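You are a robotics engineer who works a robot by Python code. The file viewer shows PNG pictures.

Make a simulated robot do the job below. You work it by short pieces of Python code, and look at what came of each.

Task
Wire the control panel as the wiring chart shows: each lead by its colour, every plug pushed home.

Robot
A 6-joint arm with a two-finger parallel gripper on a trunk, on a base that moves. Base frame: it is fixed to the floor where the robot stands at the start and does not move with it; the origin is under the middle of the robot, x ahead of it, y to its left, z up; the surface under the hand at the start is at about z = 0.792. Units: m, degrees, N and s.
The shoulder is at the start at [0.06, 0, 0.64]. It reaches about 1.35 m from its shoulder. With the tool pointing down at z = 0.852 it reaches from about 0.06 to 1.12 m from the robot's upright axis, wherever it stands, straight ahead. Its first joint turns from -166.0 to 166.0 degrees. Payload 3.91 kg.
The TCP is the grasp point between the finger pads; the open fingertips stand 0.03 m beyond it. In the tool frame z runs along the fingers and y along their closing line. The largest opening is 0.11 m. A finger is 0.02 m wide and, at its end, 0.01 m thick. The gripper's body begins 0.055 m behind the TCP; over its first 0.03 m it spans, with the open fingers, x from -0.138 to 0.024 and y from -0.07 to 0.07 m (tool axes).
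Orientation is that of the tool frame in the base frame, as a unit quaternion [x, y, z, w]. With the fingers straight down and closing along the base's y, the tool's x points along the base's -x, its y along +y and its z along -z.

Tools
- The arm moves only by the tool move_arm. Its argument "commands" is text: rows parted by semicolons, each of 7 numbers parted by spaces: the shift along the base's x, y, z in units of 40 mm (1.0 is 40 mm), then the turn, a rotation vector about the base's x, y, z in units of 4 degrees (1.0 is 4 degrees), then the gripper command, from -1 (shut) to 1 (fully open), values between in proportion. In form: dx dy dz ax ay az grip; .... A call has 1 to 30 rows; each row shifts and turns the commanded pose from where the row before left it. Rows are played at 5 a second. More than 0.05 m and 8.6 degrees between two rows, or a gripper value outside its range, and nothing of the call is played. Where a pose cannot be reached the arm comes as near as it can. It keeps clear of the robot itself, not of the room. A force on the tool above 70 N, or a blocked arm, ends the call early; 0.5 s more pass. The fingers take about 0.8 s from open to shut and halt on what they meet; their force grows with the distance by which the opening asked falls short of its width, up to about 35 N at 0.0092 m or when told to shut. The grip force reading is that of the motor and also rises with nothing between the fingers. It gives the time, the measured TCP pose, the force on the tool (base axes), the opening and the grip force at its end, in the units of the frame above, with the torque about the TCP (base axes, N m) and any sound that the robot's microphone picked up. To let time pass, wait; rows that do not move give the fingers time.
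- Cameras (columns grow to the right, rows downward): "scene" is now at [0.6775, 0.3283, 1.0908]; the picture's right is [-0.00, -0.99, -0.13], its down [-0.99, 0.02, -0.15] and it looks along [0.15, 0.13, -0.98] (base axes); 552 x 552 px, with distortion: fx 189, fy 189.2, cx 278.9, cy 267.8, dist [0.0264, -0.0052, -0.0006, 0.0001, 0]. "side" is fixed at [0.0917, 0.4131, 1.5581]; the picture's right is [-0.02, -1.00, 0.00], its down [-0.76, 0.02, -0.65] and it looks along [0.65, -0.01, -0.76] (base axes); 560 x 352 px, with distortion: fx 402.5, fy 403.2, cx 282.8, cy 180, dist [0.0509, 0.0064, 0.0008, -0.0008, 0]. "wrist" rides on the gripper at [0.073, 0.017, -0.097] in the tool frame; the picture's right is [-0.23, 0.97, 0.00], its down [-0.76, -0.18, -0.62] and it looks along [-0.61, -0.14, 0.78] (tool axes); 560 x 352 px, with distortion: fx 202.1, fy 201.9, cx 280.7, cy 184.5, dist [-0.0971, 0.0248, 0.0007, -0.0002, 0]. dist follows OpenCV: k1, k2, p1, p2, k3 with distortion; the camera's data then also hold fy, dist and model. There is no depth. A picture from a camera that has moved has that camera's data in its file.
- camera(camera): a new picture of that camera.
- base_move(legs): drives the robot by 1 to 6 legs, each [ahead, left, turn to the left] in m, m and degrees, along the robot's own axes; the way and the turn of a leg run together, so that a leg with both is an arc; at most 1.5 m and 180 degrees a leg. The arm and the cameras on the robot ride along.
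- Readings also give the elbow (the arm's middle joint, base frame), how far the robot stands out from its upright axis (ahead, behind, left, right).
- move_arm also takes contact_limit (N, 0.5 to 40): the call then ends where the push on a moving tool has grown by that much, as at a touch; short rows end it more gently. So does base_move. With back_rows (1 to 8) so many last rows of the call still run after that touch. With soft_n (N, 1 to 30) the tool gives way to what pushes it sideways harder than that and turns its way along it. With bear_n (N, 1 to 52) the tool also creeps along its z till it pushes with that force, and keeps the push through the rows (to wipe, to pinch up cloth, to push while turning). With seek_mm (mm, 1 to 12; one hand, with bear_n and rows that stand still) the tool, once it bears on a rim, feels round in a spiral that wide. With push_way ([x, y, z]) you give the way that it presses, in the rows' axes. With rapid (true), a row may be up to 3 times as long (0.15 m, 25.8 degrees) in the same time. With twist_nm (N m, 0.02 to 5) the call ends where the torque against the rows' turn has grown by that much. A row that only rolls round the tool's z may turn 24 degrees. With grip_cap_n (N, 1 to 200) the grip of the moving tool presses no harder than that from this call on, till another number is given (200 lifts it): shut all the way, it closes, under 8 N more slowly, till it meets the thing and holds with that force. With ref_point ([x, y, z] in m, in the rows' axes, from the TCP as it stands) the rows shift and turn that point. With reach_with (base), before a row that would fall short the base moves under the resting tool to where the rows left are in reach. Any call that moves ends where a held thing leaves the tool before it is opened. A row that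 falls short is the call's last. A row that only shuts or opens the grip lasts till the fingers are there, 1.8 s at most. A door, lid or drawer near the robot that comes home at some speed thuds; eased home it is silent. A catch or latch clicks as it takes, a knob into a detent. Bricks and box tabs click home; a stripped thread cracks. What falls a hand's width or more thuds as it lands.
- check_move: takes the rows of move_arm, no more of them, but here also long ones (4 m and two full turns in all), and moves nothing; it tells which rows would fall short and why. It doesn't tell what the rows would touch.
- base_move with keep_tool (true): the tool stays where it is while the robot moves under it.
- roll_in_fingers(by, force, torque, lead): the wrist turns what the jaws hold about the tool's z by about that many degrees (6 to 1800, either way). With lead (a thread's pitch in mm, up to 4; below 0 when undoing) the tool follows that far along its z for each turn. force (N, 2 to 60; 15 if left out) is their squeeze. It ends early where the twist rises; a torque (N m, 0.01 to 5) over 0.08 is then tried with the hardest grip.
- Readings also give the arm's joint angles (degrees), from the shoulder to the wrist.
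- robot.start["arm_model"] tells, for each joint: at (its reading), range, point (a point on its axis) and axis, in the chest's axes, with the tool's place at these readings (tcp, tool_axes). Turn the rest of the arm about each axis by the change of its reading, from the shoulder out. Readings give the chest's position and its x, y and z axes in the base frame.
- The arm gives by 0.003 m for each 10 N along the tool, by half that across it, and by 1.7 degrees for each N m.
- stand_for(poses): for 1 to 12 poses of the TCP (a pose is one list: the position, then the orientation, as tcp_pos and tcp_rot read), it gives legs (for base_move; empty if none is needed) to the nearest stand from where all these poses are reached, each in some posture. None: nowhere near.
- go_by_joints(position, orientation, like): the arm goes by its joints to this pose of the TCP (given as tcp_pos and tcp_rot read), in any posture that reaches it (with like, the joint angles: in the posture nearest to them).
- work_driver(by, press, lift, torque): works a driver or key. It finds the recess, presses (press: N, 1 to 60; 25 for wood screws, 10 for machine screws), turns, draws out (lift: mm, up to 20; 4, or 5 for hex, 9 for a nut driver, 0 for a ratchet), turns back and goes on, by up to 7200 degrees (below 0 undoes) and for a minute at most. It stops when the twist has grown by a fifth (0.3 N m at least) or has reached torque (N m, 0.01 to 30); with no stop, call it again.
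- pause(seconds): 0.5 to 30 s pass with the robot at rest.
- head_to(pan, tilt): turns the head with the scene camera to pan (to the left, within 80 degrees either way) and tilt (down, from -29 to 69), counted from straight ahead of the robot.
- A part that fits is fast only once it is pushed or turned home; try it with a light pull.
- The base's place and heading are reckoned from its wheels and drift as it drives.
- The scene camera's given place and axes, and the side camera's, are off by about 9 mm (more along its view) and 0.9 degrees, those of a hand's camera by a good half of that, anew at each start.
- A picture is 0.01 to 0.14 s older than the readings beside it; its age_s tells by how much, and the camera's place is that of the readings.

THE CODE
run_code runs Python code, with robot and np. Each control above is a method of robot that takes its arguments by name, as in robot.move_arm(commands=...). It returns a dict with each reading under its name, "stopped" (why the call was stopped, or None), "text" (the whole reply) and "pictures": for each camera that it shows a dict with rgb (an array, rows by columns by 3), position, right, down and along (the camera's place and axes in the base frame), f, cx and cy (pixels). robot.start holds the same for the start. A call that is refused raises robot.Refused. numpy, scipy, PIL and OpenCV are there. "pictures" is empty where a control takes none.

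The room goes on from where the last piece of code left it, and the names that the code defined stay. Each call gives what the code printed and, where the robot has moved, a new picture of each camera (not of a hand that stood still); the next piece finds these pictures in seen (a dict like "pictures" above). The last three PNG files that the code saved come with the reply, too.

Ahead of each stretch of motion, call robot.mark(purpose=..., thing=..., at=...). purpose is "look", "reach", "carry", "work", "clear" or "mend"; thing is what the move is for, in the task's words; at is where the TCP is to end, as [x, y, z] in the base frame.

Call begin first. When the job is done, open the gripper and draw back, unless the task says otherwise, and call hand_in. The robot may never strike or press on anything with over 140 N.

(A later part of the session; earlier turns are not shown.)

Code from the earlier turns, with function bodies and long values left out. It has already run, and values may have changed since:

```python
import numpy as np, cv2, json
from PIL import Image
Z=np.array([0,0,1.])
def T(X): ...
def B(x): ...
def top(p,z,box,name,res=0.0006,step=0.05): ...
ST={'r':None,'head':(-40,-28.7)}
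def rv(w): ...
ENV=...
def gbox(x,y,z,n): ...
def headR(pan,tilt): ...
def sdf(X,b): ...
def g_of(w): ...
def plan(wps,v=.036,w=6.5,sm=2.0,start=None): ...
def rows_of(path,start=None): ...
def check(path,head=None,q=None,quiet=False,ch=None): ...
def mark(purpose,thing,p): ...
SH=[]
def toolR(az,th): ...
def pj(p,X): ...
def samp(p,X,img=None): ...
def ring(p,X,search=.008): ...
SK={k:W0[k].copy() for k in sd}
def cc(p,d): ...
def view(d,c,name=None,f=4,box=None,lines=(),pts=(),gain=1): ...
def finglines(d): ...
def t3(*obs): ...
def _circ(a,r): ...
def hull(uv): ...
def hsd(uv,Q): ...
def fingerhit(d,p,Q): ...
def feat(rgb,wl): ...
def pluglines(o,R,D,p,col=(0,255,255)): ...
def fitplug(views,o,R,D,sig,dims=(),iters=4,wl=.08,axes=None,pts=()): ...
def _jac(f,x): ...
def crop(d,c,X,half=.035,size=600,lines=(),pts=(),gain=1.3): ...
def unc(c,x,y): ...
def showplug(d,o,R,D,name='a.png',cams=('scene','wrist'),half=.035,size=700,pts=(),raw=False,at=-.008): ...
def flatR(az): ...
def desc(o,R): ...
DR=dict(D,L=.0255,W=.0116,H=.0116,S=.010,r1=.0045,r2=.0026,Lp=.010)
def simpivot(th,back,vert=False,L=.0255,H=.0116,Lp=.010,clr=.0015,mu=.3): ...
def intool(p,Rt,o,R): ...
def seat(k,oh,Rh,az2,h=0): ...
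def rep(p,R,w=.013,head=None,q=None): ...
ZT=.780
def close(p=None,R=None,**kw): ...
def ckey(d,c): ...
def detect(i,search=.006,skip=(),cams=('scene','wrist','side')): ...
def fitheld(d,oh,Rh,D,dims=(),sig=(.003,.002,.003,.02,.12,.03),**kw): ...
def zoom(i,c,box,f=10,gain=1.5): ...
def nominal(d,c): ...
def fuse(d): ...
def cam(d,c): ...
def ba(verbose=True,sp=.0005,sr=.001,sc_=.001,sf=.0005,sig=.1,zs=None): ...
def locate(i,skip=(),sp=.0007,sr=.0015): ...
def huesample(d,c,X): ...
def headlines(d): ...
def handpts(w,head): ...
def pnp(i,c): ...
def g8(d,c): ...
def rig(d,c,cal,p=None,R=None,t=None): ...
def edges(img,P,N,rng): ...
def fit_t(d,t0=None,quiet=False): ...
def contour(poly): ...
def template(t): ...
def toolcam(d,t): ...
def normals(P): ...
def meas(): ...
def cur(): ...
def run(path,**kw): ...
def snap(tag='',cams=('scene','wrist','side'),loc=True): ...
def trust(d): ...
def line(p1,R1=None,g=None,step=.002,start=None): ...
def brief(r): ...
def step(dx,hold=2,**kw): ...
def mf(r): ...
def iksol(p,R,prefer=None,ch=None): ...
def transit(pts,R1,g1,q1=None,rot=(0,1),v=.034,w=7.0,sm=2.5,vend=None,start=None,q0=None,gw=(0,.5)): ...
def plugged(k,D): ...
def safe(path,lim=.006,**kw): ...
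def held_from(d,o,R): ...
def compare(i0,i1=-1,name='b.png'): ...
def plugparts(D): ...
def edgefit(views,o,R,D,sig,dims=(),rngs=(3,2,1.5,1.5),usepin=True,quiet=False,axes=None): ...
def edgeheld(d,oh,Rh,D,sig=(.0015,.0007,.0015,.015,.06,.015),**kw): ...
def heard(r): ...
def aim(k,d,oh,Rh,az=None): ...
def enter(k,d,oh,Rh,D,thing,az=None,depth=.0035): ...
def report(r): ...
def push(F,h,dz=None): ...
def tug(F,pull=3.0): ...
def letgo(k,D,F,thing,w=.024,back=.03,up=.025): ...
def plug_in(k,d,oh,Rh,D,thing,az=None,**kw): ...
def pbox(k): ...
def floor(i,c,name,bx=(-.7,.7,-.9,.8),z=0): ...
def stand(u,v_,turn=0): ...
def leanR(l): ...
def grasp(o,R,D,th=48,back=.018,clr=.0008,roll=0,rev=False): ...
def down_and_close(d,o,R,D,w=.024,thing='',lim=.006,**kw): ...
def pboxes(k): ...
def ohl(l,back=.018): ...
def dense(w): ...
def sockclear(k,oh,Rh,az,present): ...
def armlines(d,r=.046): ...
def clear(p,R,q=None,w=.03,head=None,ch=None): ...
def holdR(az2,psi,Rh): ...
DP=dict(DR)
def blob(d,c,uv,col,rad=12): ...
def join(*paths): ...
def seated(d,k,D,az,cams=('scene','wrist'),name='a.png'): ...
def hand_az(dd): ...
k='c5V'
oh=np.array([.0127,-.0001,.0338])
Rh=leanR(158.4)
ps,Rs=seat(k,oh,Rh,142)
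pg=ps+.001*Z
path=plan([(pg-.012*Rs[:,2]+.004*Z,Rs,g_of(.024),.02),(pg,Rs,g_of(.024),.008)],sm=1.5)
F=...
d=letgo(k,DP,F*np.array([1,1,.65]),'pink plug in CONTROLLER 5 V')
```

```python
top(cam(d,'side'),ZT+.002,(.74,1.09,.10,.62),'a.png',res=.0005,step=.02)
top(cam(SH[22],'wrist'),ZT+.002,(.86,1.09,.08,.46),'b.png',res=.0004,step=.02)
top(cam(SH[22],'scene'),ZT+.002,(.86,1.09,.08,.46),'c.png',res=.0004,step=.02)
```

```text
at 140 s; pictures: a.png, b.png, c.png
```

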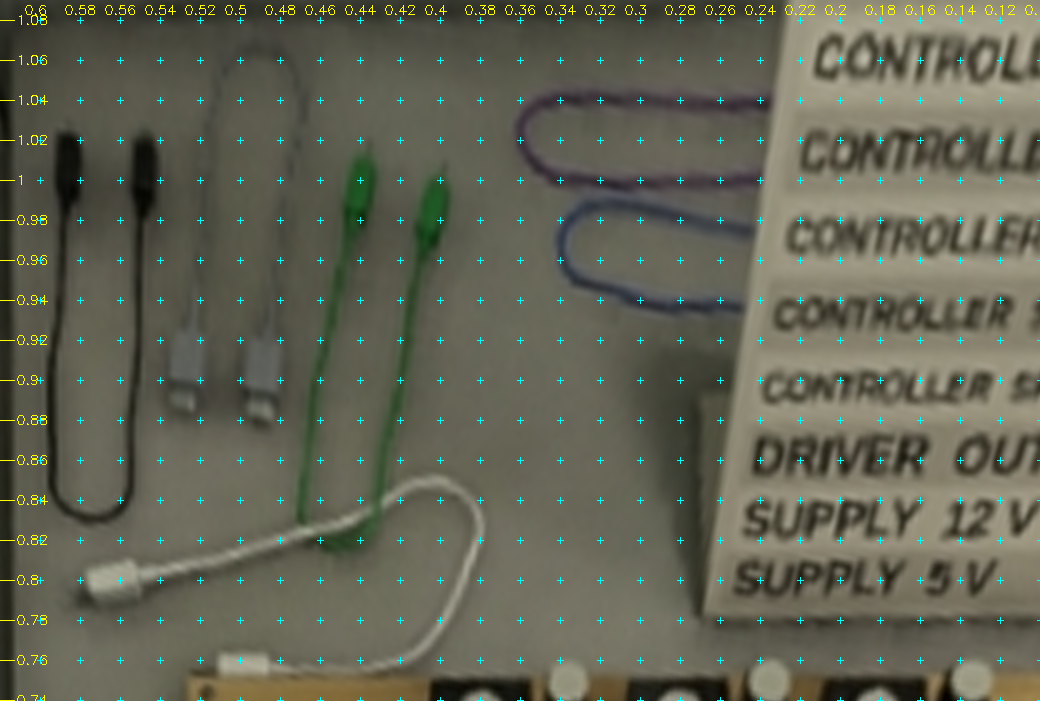

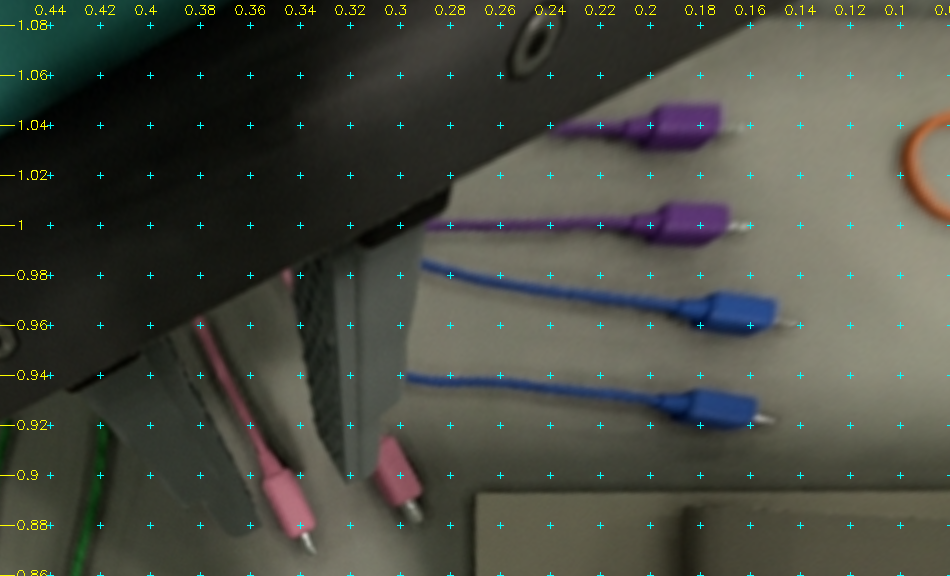

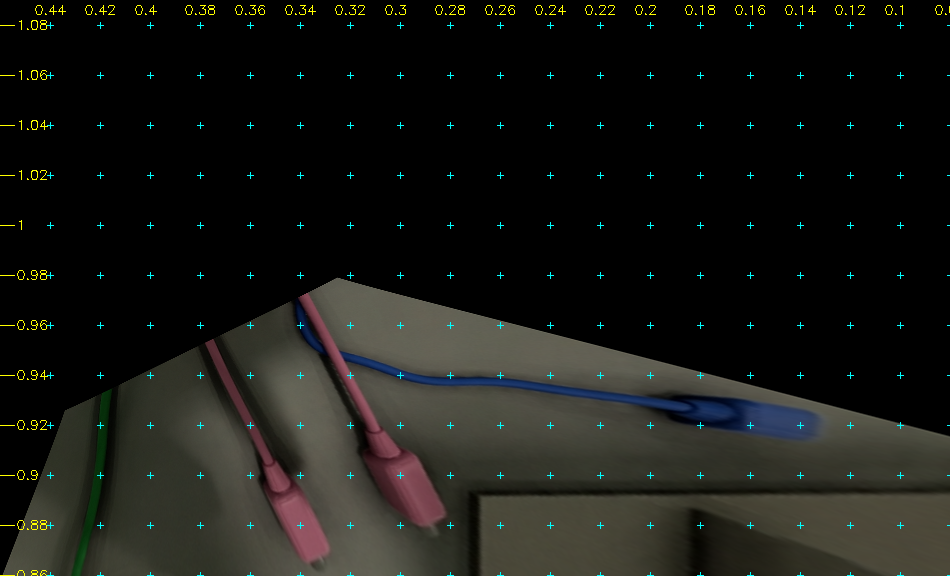

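```python
DC=dict(DR);DC.update(H=.0032,W=.0032)
def cablegrip(u,v,az,th,z=None,clr=.0005,rev=False):
    return grasp(B([u,v,(ZT if z is None else z)+.0016]),flatR(az),DC,th=th,back=0,clr=clr,rev=rev)
for az in (-90,-80,-70):
  for th in (44,48):
    for v in (.215,.23,.245,.26):
        pg,Rg=cablegrip(1.0,v,az,th);so=iksol(pg,Rg);print(az,th,v,len(so),end='')
        if so:rep(pg,Rg,.012,q=so[0])
        else:print()
```

```text
-90 44 0.215 2 q [-33.  48.  52. -40.  98. 113.] err 0.0000 {'fing': '1 table', 'body': '26 wallB', 'flange': '44 wallB', 'wrist': '27 wallB', 'wcam': '32 table', 'head': '47 wallB', 'fore': '-10 chart'}
-90 44 0.23 2 q [-34.  49.  51. -40.  99. 113.] err 0.0000 {'fing': '1 table', 'body': '26 wallB', 'flange': '44 wallB', 'wrist': '27 wallB', 'wcam': '32 table', 'head': '47 wallB', 'fore': '0 chart'}
-90 44 0.245 2 q [-35.  49.  49. -40. 100. 113.] err 0.0000 {'fing': '1 table', 'body': '26 wallB', 'flange': '44 wallB', 'wrist': '27 wallB', 'wcam': '32 table', 'head': '47 wallB', 'fore': '12 chart', 'upper': '59 Pc5V'}
-90 44 0.26 2 q [-36.  50.  47. -40. 101. 113.] err 0.0000 {'fing': '1 table', 'body': '26 wallB', 'flange': '44 wallB', 'wrist': '27 wallB', 'wcam': '32 table', 'head': '47 wallB', 'fore': '22 chart', 'upper': '51 Pc5V'}
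-90 48 0.215 2 q [-34.  49.  52. -44.  99. 113.] err 0.0000 {'fing': '1 table', 'body': '26 wallB', 'flange': '44 wallB', 'wrist': '27 wallB', 'wcam': '22 table', 'head': '47 wallB', 'fore': '-3 chart'}
-90 48 0.23 2 q [-35.  49.  50. -44. 100. 113.] err 0.0000 {'fing': '1 table', 'body': '26 wallB', 'flange': '44 wallB', 'wrist': '27 wallB', 'wcam': '22 table', 'head': '47 wallB', 'fore': '8 chart', 'upper': '59 Pc5V'}
-90 48 0.245 2 q [-36.  50.  48. -44. 102. 113.] err 0.0000 {'fing': '1 table', 'body': '26 wallB', 'flange': '44 wallB', 'wrist': '27 wallB', 'wcam': '22 table', 'head': '47 wallB', 'fore': '19 chart', 'upper': '52 Pc5V'}
-90 48 0.26 2 q [-36.  51.  47. -44. 103. 113.] err 0.0000 {'fing': '1 table', 'body': '26 wallB', 'flange': '44 wallB', 'wrist': '27 wallB', 'wcam': '22 table', 'head': '47 wallB', 'fore': '29 chart', 'upper': '44 Pc5V'}
-80 44 0.215 2 q [-34.  44.  58. -43.  89. 108.] err 0.0000 {'fing': '1 table', 'body': '33 wallB', 'wrist': '54 wallB', 'wcam': '32 table', 'head': '45 wallB', 'fore': '-4 chart'}
-80 44 0.23 2 q [-35.  45.  57. -42.  90. 108.] err 0.0000 {'fing': '1 table', 'body': '33 wallB', 'wrist': '54 wallB', 'wcam': '32 table', 'head': '45 wallB', 'fore': '8 chart'}
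-80 44 0.245 2 q [-35.  46.  56. -42.  91. 108.] err 0.0000 {'fing': '1 table', 'body': '33 wallB', 'wrist': '54 wallB', 'wcam': '32 table', 'head': '45 wallB', 'fore': '19 chart'}
-80 44 0.26 2 q [-36.  47.  54. -42.  92. 108.] err 0.0000 {'fing': '1 table', 'body': '33 wallB', 'wrist': '54 wallB', 'wcam': '32 table', 'head': '45 wallB', 'fore': '30 chart'}
-80 48 0.215 2 q [-35.  45.  59. -46.  91. 109.] err 0.0000 {'fing': '1 table', 'body': '34 wallB', 'wrist': '56 wallB', 'wcam': '22 table', 'head': '46 wallB', 'fore': '5 chart'}
-80 48 0.23 2 q [-35.  46.  57. -46.  92. 109.] err 0.0000 {'fing': '1 table', 'body': '34 wallB', 'wrist': '56 wallB', 'wcam': '22 table', 'head': '46 wallB', 'fore': '16 chart'}
-80 48 0.245 2 q [-36.  46.  56. -46.  93. 109.] err 0.0000 {'fing': '1 table', 'body': '34 wallB', 'wrist': '56 wallB', 'wcam': '22 table', 'head': '46 wallB', 'fore': '27 chart'}
-80 48 0.26 2 q [-37.  47.  54. -46.  94. 109.] err 0.0000 {'fing': '1 table', 'body': '34 wallB', 'wrist': '56 wallB', 'wcam': '22 table', 'head': '46 wallB', 'fore': '38 chart'}
-70 44 0.215 2 q [-34.  41.  64. -45.  81. 103.] err 0.0000 {'fing': '1 table', 'body': '42 wallB', 'wcam': '32 table', 'head': '44 wallB', 'fore': '-1 chart'}
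-70 44 0.23 2 q [-35.  42.  63. -44.  82. 103.] err 0.0000 {'fing': '1 table', 'body': '42 wallB', 'wcam': '32 table', 'head': '44 wallB', 'fore': '12 chart'}
-70 44 0.245 2 q [-36.  42.  62. -44.  83. 103.] err 0.0000 {'fing': '1 table', 'body': '42 wallB', 'wcam': '32 table', 'head': '44 wallB', 'fore': '23 chart'}
-70 44 0.26 2 q [-36.  43.  60. -44.  84. 103.] err 0.0000 {'fing': '1 table', 'body': '42 wallB', 'wcam': '32 table', 'head': '44 wallB', 'fore': '35 chart'}
-70 48 0.215 2 q [-35.  41.  65. -49.  82. 104.] err 0.0000 {'fing': '1 table', 'body': '44 wallB', 'wcam': '22 table', 'head': '47 wallB', 'fore': '9 chart'}
-70 48 0.23 2 q [-36.  42.  64. -48.  83. 105.] err 0.0000 {'fing': '1 table', 'body': '44 wallB', 'wcam': '22 table', 'head': '47 wallB', 'fore': '20 chart'}
-70 48 0.245 2 q [-36.  43.  62. -48.  84. 105.] err 0.0000 {'fing': '1 table', 'body': '44 wallB', 'wcam': '22 table', 'head': '47 wallB', 'fore': '32 chart'}
-70 48 0.26 2 q [-37.  44.  61. -48.  85. 105.] err 0.0000 {'fing': '1 table', 'body': '44 wallB', 'wcam': '22 table', 'head': '47 wallB', 'fore': '43 chart'}
at 140 s; pictures: none, as the robot has not moved
```

```python
def tug(F,pull=2.5):
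    k,oh,D,ps=ST['seat'];p,R=cur();kz=1/(R[2,2]**2/3000+(1-R[2,2]**2)/4100);z0=meas()[0][2]
    p1=p+B(np.r_[np.clip(F[:2]/9000,-.0007,.0007),(F[2]+pull)/kz]);path=line(p1,step=.003);r=run(path+[path[-1]]*3);F=mf(r);rose=meas()[0][2]-z0
    print('   pull',np.round(F,1),'rose %.1f'%(rose*1000),heard(r));return F
trust(d);pg,Rg=cablegrip(1.0,.235,-76,48);ph=pg-.03*Rg[:,2]+.025*Z
path=transit([B([.53,.25,.94]),B([.70,.36,.96]),B([.90,.36,.92]),ph],Rg,g_of(.018),rot=(0.05,.7),v=[.034,.038,.038,.028])
print(T(ph));ok=safe(path,.012)
if ok:
    mark('reach','purple lead',pg);r=run(path+[path[-1]]);d=snap('above purple cable')
    top(cam(d,'wrist'),ZT+.002,(.92,1.07,.13,.33),'a.png',res=.00025,step=.01)
    top(cam(d,'scene'),ZT+.002,(.92,1.07,.13,.33),'b.png',res=.00025,step=.01)
```

```text
[0.9908 0.2718 0.8531]
21 rows; ikerr 0.0000 q end [-37.  44.  55. -47.  92. 105.] max dq [2. 4. 6. 2. 3. 2.] | J5 [75. 98.]
  clear: {'fing': '23 Pc5V@0', 'body': '43 wallB@20', 'wrist': '49 wallL@10', 'head': '50 chart@15', 'fore': '45 chart@20'}
t 145.0 tcpT [0.9925 0.2707 0.8511] F(T) [ 0.5  0.7 -0.6] tq [0.0, 0.0, 0.02] w 0.0183 gf 0.2 stop: None
snap 34 above purple cable
 t [0.84 0.35 0.38 0.09] n 172 res 0.26
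 no rings
 est-cmd (table) mm [ 1.2 -0.3 -1.2] deg [ 0.06  0.07 -0.07]
at 145 s; pictures: scene, wrist, side, a.png, b.png
```

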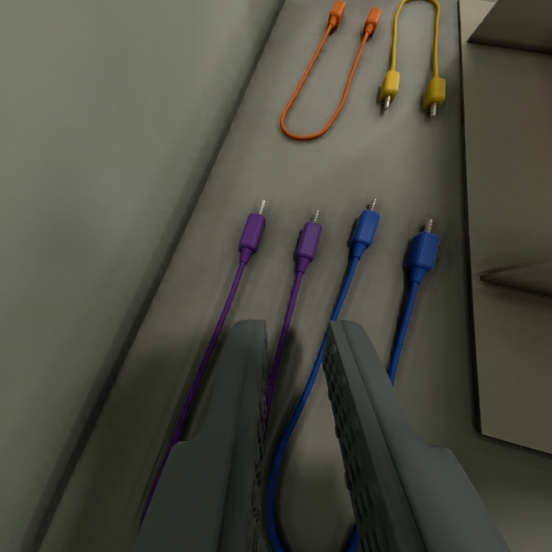

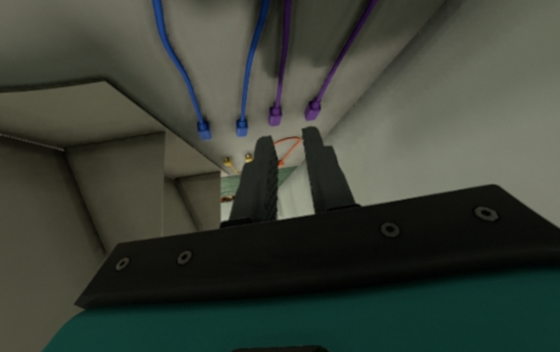

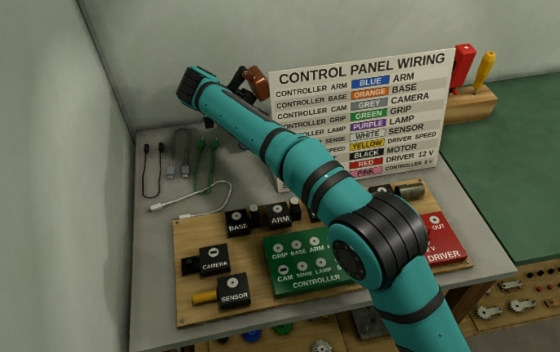

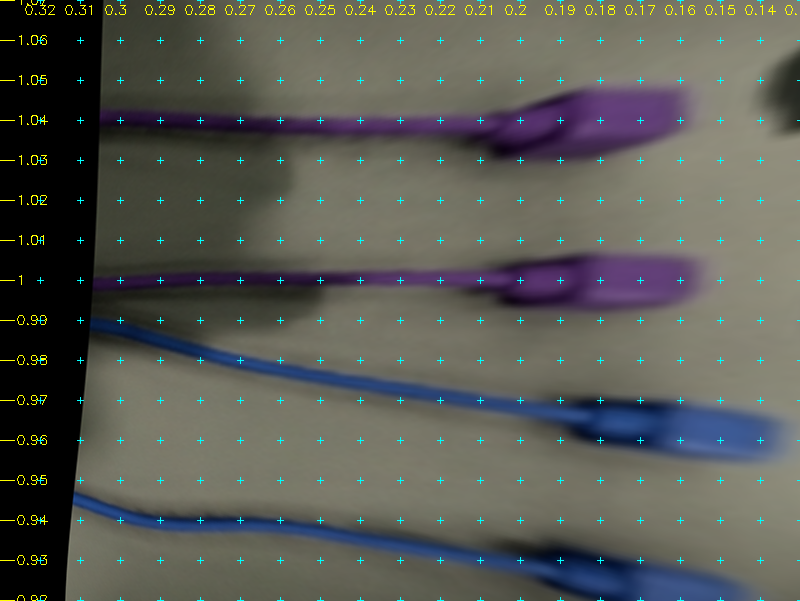

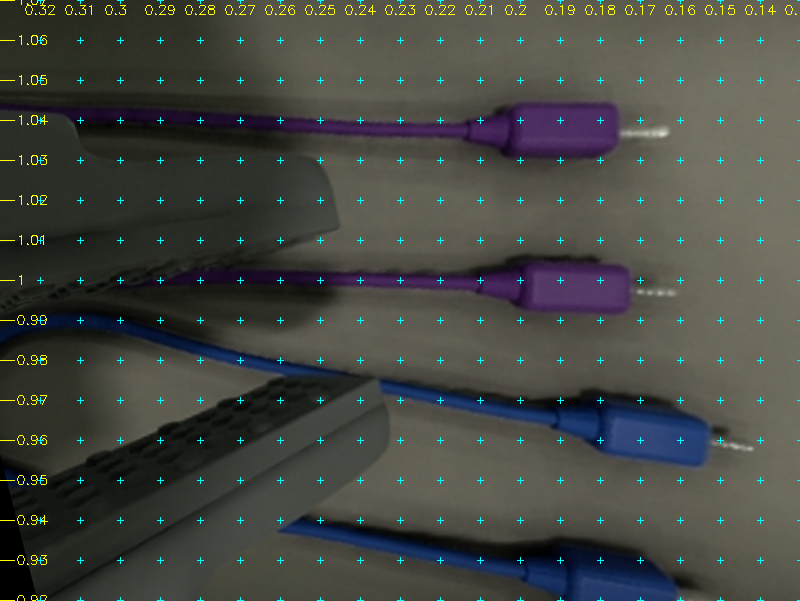

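```python
DS=dict(DR);DS.update(rp=.00175,Lp=.012);print(DS)
fits=[]
for (u,v,az) in ((.998,.174,-91),(1.0375,.177,-90),(.9605,.155,-99)):
    o=B([u,v,ZT+.0057]);R=flatR(az)
    o,R,D2=edgefit([(d,'scene'),(d,'wrist')],o,R,DS,[.002,.002,.0003,.03,.03,.06],dims=('L','W','H','S','Lp'),rngs=(4,3,2,1.5));desc(o,R);fits.append((o,R,D2))
showplug(d,*fits[0],size=500,raw=True,half=.03)
top(cam(d,'scene'),ZT+.005,(.86,1.09,-.22,.14),'b.png',res=.0004,step=.02)
```

```text
{'L': 0.0255, 'W': 0.0114, 'H': 0.0114, 'S': 0.009, 'r1': 0.0039, 'r2': 0.0026, 'rp': 0.00175, 'Lp': 0.012, 'r': 0.0025, 'hue': (0.33, 0.225), 'hs': 2.5}
 edge fit: moved mm [-3.4  0.2 -0.3] deg [-0.5 -0.2 -2.8] +- [0.4 0.2 0.2] [1.5 1.2 0.6] {'scene': 89, 'wrist': 30} res 0.21 {'L': 25.93, 'W': 12.84, 'H': 10.62, 'S': 9.52, 'Lp': 9.95}
 plug front [0.9982 0.1774 0.7854] az -93.8 pitch 0.2 roll -0.5
 edge fit: moved mm [-2.8 -1.4 -0.2] deg [-0.9 -0.8 -0.7] +- [0.2 0.2 0.2] [1.6 1.1 0.6] {'scene': 88, 'wrist': 28} res 0.10 {'L': 25.22, 'W': 11.58, 'H': 10.83, 'S': 8.88, 'Lp': 13.13}
 plug front [1.0361 0.1798 0.7855] az -90.7 pitch 0.8 roll -0.9
 edge fit: moved mm [-4.   0.6 -0.3] deg [ 1.1 -0.7  0.9] +- [0.3 0.2 0.3] [1.5 1.1 0.6] {'scene': 84, 'wrist': 26} res 0.14 {'L': 25.22, 'W': 11.59, 'H': 10.65, 'S': 8.86, 'Lp': 12.87}
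 plug front [0.9617 0.1589 0.7854] az -98.1 pitch 0.7 roll 1.1
at 145 s; pictures: a.png, b.png
```

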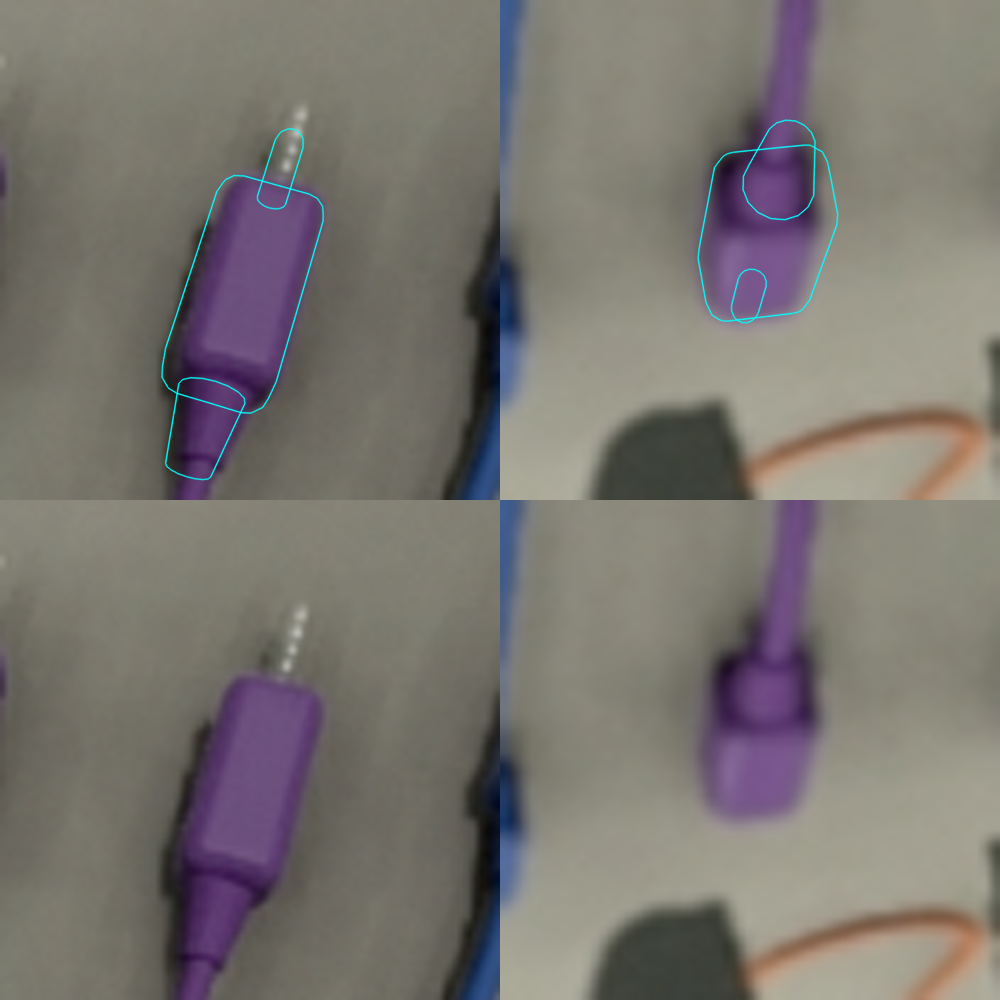

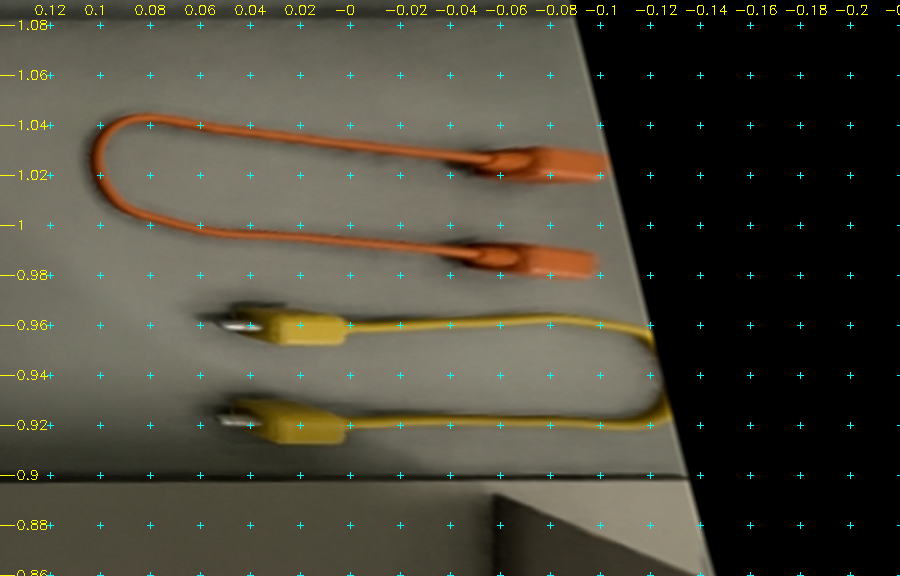

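```python
DS.update(L=.0253,W=.0114,H=.0112,Lp=.0135)
trust(d);pg,Rg=cablegrip(1.0005,.235,-78,48,clr=-.0002);w=.015
path=plan([(pg-.008*Rg[:,2]+.008*Z,Rg,g_of(w),.02),(pg,Rg,g_of(w),.006)],sm=1.5)
if safe(path,.012):
    mark('reach','purple lead',pg);r=run(path+[path[-1]]*3);print(mf(r),T(meas()[0]-pg)*1000)
    d=snap('at purple cable')
    Image.fromarray(np.hstack([crop(d,c,B([1.0,.235,ZT]),.03,600,gain=1.6) for c in ('scene','wrist')])).save('a.png')
```

```text
6 rows; ikerr 0.0000 q end [-36.  45.  59. -47.  90. 108.] max dq [0. 0. 1. 0. 1. 1.] | J5 [90. 92.]
  clear: {'fing': '-0 table@5', 'body': '35 wallB@5', 'wcam': '21 table@5', 'head': '46 wallB@5', 'fore': '21 chart@5'}
t 146.9 tcpT [0.9968 0.2499 0.8072] F(T) [-0.5 -0.7  0. ] tq [-0.01, -0.02, 0.01] w 0.0154 gf 0.1 stop: None
    mean force: [-0.4, 0.06, -0.38]
[-0.3805  0.1372 -0.38  ] [-0.4606 -0.3354 -0.1054]
snap 35 at purple cable
 t [ 0.89  0.08  0.35 -0.12] n 182 res 0.21
 no rings
 est-cmd (table) mm [-0.2  0.1  0.2] deg [0.01 0.17 0.29]
at 147 s; pictures: scene, wrist, side, a.png
```

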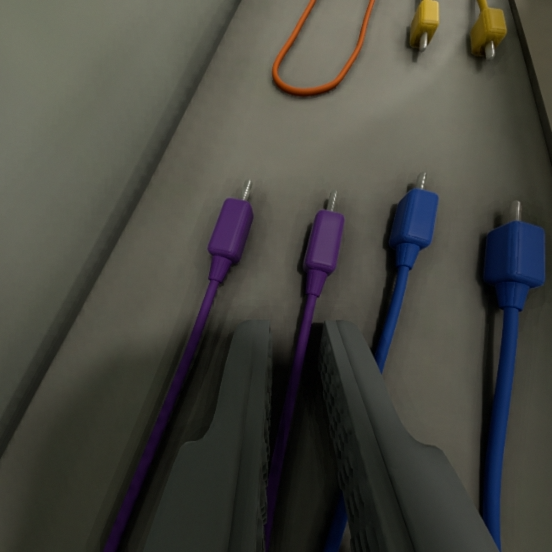

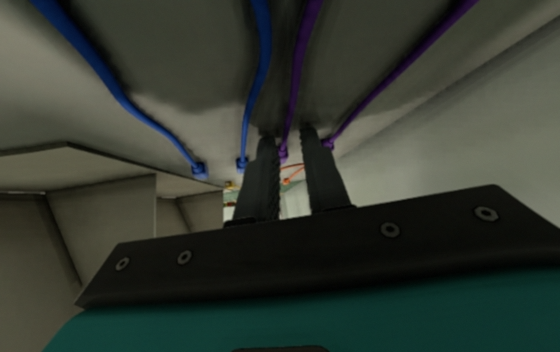

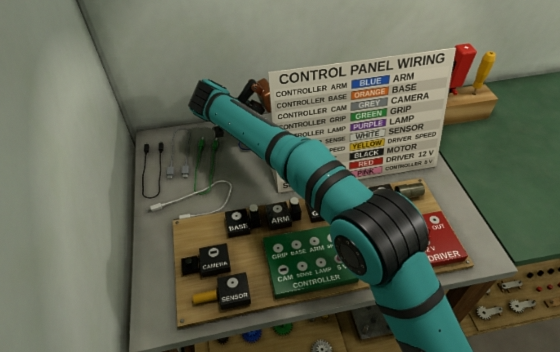

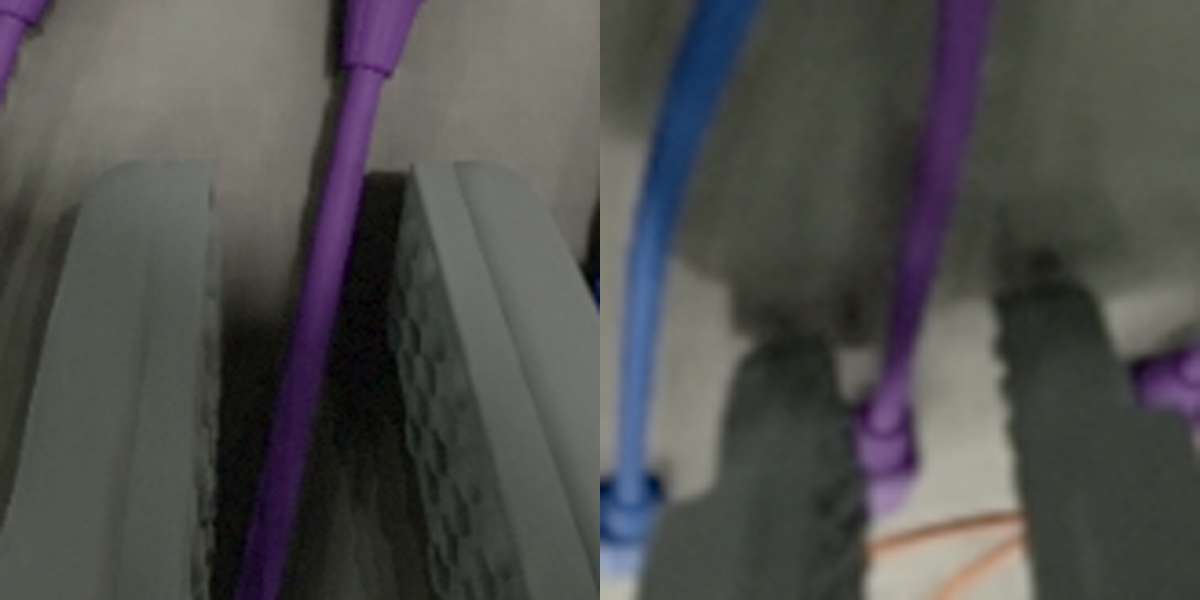

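```python
trust(d);p0,R0=cur();p1=p0-.0006*Z
r=run([(p1,R0,ST['g']),(p1,R0,-1),(p1,R0,-1)])
if .0008<r['grip_width']<.005:
    p2=p1+B([0,.055,.0012]);path=plan([(p1+B([0,.008,.0012]),R0,-1,.01),(p2,R0,-1,.014)],sm=1.5)
    if safe(path,.012):
        mark('work','purple lead',p2);r=run(path+[path[-1],(p2,R0,g_of(.022))]);d=snap('purple drawn')
        top(cam(d,'scene'),ZT+.0055,(.92,1.07,.16,.36),'b.png',res=.00025,step=.01)
```

```text
t 147.8 tcpT [0.9982 0.2499 0.807 ] F(T) [-0.  -1.2  1.1] tq [0.0, -0.02, 0.0] w 0.0014 gf 35.1 stop: None
    mean force: [-0.14, 0.05, 0.41]
6 rows; ikerr 0.0000 q end [-39.  48.  53. -46.  94. 108.] max dq [1. 1. 1. 0. 1. 0.] | J5 [90. 94.]
  clear: {'fing': '-0 table@0', 'body': '35 wallB@3', 'wcam': '21 table@0', 'head': '46 wallB@3', 'fore': '24 chart@0'}
t 149.7 tcpT [0.9968 0.3058 0.8093] F(T) [0.5 0.2 0.3] tq [0.01, -0.02, 0.04] w 0.0225 gf 0.1 stop: None
    mean force: [0.06, -0.11, 0.07]
snap 36 purple drawn
 t [ 0.82  0.04  0.29 -0.24] n 178 res 0.30
 no rings
 est-cmd (table) mm [-0.6  1.   0.6] deg [-0.1   0.01 -0.16]
at 150 s; pictures: scene, wrist, side, b.png
```

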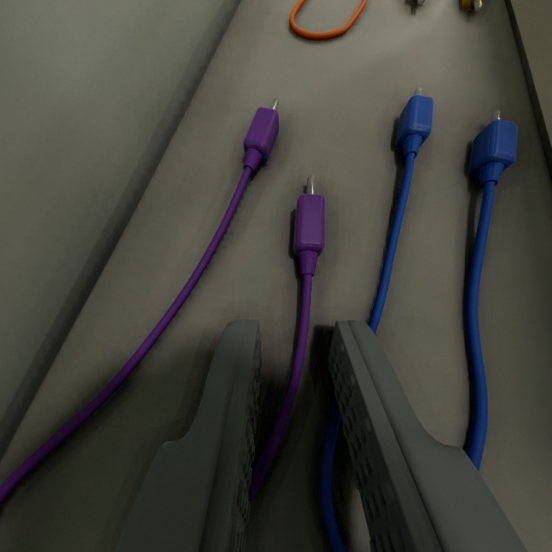

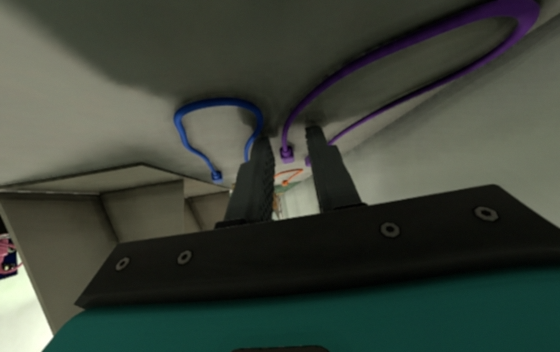

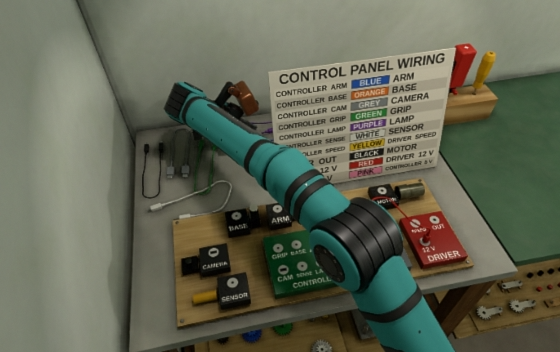

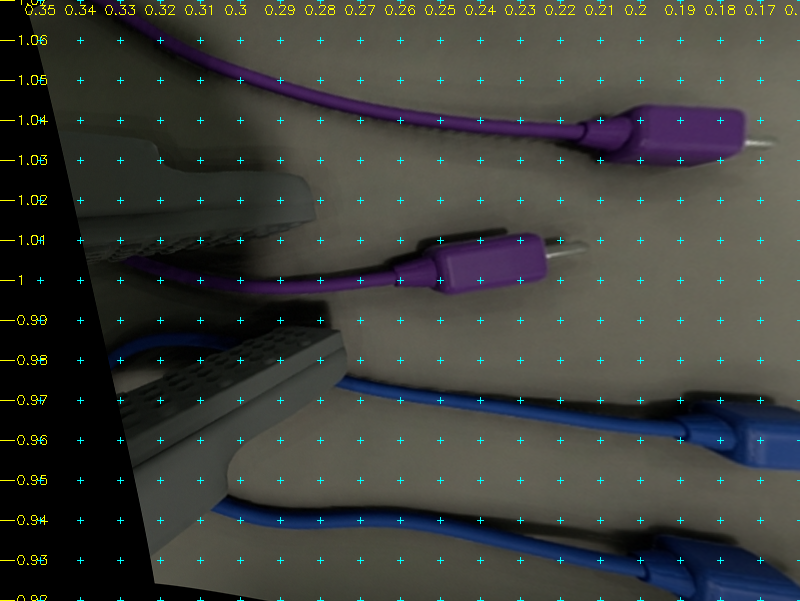

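```python
o=B([1.006,.226,ZT+.0056]);R=flatR(-81)
o,R,D2=edgefit([(d,'scene'),(d,'wrist')],o,R,DS,[.002,.002,.0003,.02,.02,.06],dims=('L','Lp'),rngs=(4,3,2,1.5));desc(o,R);showplug(d,o,R,D2,size=500,raw=True,half=.03)
pg,Rg=grasp(o,R,DS);print(T(pg));rep(pg,Rg,.022)
```

```text
edge fit: moved mm [-1.3  0.6  0.2] deg [ 2.6  1.4 -0.1] +- [0.2 0.1 0.2] [0.8 0.7 0.2] {'scene': 141, 'wrist': 30} res 0.14 {'L': 25.93, 'Lp': 13.95}
 plug front [1.0064 0.2274 0.7858] az -81.1 pitch -1.4 roll 2.6
[1.0003 0.2598 0.8093]
 q [-36.  46.  56. -45.  91. 111.] err 0.0000 {'fing': '0 table', 'body': '33 wallB', 'wrist': '56 wallB', 'wcam': '28 table', 'head': '47 wallB', 'fore': '24 chart'}
at 150 s; pictures: a.png
```

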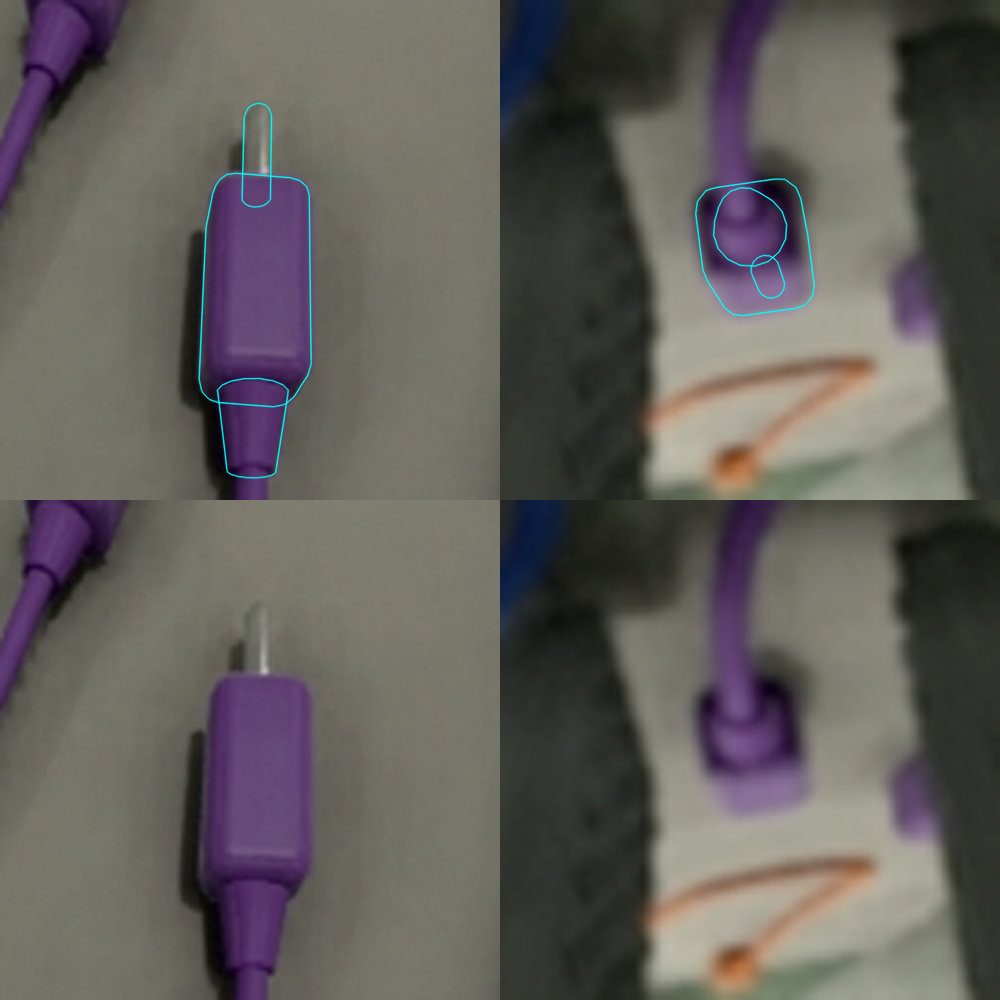

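```python
DS.update(L=.0255,W=.0114,H=.0114,Lp=.014)
o[2]=ZT+.0057;R=flatR(-81.1);trust(d);pg,Rg=grasp(o,R,DS);w=.022
path=plan([(pg-.015*R[:,0]+.002*Z,Rg,g_of(w),.016),(pg,Rg,g_of(w),.009)],sm=1.5)
if safe(path,.012):
    mark('reach','first purple plug',pg);r=run(path+[(pg,Rg,g_of(w)),(pg,Rg,-1),(pg,Rg,-1)])
    d=snap('purple1 closed');oh,Rh=held_from(d,o,R);showplug(d,d['p']+d['R']@oh,d['R']@Rh,DS,size=450,raw=True)
    for az in (80,90,100,110,120,180):
        ps,Rs=seat('LAMP',oh,Rh,az);so=iksol(ps,Rs);print(az,len(so),end='')
        for q in so:rep(ps,Rs,.012,q=q)
```

```text
6 rows; ikerr 0.0000 q end [-36.  47.  55. -46.  94. 109.] max dq [1. 0. 1. 0. 0. 1.] | J5 [94. 94.]
  clear: {'fing': '1 table@5', 'body': '29 wallB@5', 'wrist': '49 wallB@5', 'wcam': '22 table@5', 'head': '43 wallB@5', 'fore': '26 chart@5'}
t 153.1 tcpT [1.0018 0.2592 0.8081] F(T) [ 0.1 -0.3  0.8] tq [0.01, 0.0, 0.01] w 0.0108 gf 35.5 stop: None
    mean force: [0.14, 0.08, 0.01]
snap 37 purple1 closed
 t [ 0.8  -0.    0.31  0.09] n 187 res 0.20
 no rings
 est-cmd (table) mm [ 0.5 -0.3 -0.1] deg [-0.11  0.07 -0.19]
 held [-5.5  0.  39.7] lean 48.1
80 2 q [-35.  12. 106. -34.  89. -48.] err 0.0000 {'fing': '4 lamp', 'body': '36 sv1', 'head': '-3 sv2', 'neck': '37 sv2'}
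 q [-35.  12. 106. 146. -89. 132.] err 0.0000 {'fing': '4 lamp', 'body': '36 sv1', 'head': '-3 sv2', 'neck': '37 sv2'}
90 2 q [-36.   9. 108. -37.  84. -54.] err 0.0000 {'fing': '4 lamp', 'body': '29 Pc5V', 'head': '-3 sv2', 'neck': '46 sv2'}
 q [-36.   9. 108. 143. -84. 126.] err 0.0000 {'fing': '4 lamp', 'body': '29 Pc5V', 'head': '-3 sv2', 'neck': '46 sv2'}
100 2 q [-37.   7. 111. -41.  79. -59.] err 0.0000 {'fing': '4 lamp', 'body': '22 Pc5V', 'head': '9 ctrl', 'neck': '56 ctrl'}
 q [-37.   7. 111. 139. -79. 121.] err 0.0000 {'fing': '4 lamp', 'body': '22 Pc5V', 'head': '9 ctrl', 'neck': '56 ctrl'}
110 2 q [-38.   5. 114. -44.  73. -65.] err 0.0000 {'fing': '4 lamp', 'body': '28 Pc5V', 'flange': '59 Pc5V', 'head': '9 ctrl', 'neck': '56 ctrl'}
 q [-38.   5. 114. 136. -73. 115.] err 0.0000 {'fing': '4 lamp', 'body': '28 Pc5V', 'flange': '59 Pc5V', 'head': '9 ctrl', 'neck': '56 ctrl'}
120 2 q [-38.   2. 117. -47.  66. -72.] err 0.0000 {'fing': '4 lamp', 'body': '27 Ps5V', 'flange': '51 Pc5V', 'head': '-5 Pc5V', 'neck': '52 Pc5V'}
 q [-38.   2. 117. 133. -66. 108.] err 0.0000 {'fing': '4 lamp', 'body': '27 Ps5V', 'flange': '51 Pc5V', 'head': '-5 Pc5V', 'neck': '52 Pc5V'}
180 2 q [ -26.  -10.  129.  -28.   21. -143.] err 0.0000 {'fing': '4 lamp', 'body': '17 Ps12V', 'flange': '48 Ps5V', 'head': '-2 Ps5V'}
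 q [-26. -10. 129. 152. -21.  37.] err 0.0000 {'fing': '4 lamp', 'body': '17 Ps12V', 'flange': '48 Ps5V', 'head': '-2 Ps5V'}
at 153 s; pictures: scene, wrist, side, a.png
```

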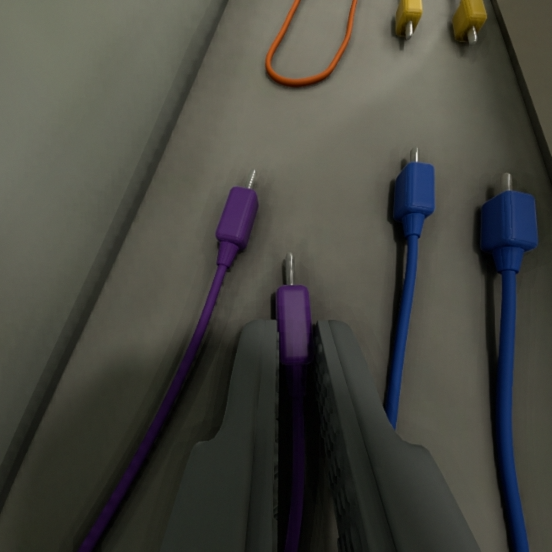

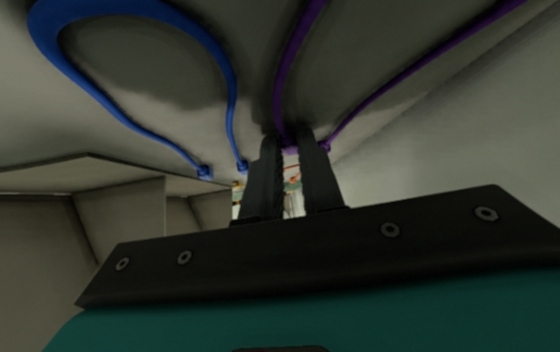

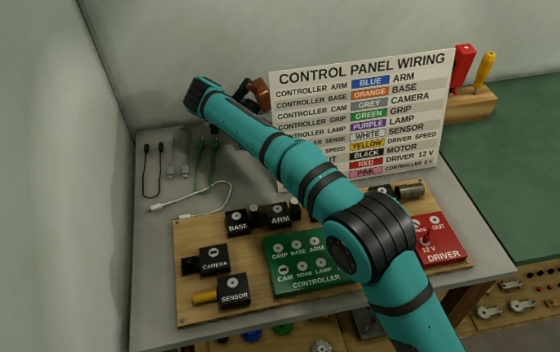

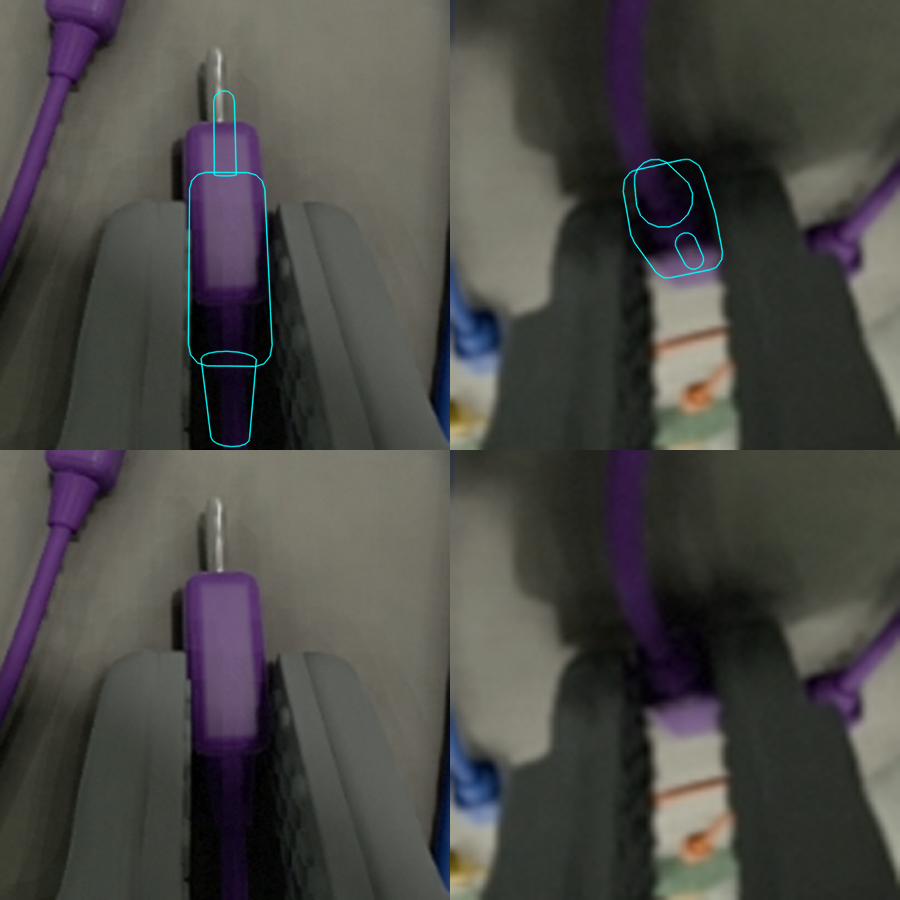

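```python
o=d['p']+d['R']@oh+.007*R[:,0];R=d['R']@Rh
o,R,_=edgefit([(d,'scene'),(d,'wrist')],o,R,DS,[.002,.0005,.0003,.01,.02,.015],rngs=(4,3,2,1.5));desc(o,R);print(intool(d['p'],d['R'],o,R)[0])
o[2]=ZT+.0057;R=flatR(np.degrees(np.arctan2(*T(R[:,0])[1::-1])));trust(d);p0,R0=cur();pg,Rg=grasp(o,R,DS,back=.0175);w=.017
path=[(p0,R0,g_of(w)),(pg,Rg,g_of(w)),(pg,Rg,g_of(w)),(pg,Rg,-1),(pg,Rg,-1)]
if safe(path,.012):
    mark('mend','first purple plug',pg);r=run(path)
    d=snap('purple1 closed b');oh,Rh=held_from(d,o,R);showplug(d,d['p']+d['R']@oh,d['R']@Rh,DS,size=450,raw=True)
```

```text
edge fit: moved mm [0.5 1.  0.5] deg [0.2 1.6 2.6] +- [0.1 0.1 0.1] [0.6 0.8 0.2] {'scene': 156, 'wrist': 14} res 0.20 {}
 plug front [1.0088 0.2201 0.7862] az -78.7 pitch -1.6 roll 0.1
[-0.0108  0.001   0.045 ]
5 rows; ikerr 0.0000 q end [-36.  46.  57. -46.  91. 108.] max dq [0. 1. 2. 1. 3. 1.] | J5 [91. 94.]
  clear: {'fing': '1 table@0', 'body': '29 wallB@0', 'wrist': '48 wallB@0', 'wcam': '22 table@0', 'head': '41 wallB@1', 'fore': '20 chart@1'}
t 155.7 tcpT [1.0028 0.252  0.8083] F(T) [-1.   0.8 -0.6] tq [0.0, 0.03, 0.01] w 0.0107 gf 34.7 stop: None
    mean force: [0.26, -0.08, -0.08]
snap 38 purple1 closed b
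 t [0.75 0.07 0.29 0.1 ] n 190 res 0.21
 no rings
 est-cmd (table) mm [ 0.3  0.  -0.1] deg [-0.23 -0.26  0.15]
 held [-5.2  0.  39.7] lean 48.3
at 156 s; pictures: scene, wrist, side, a.png
```

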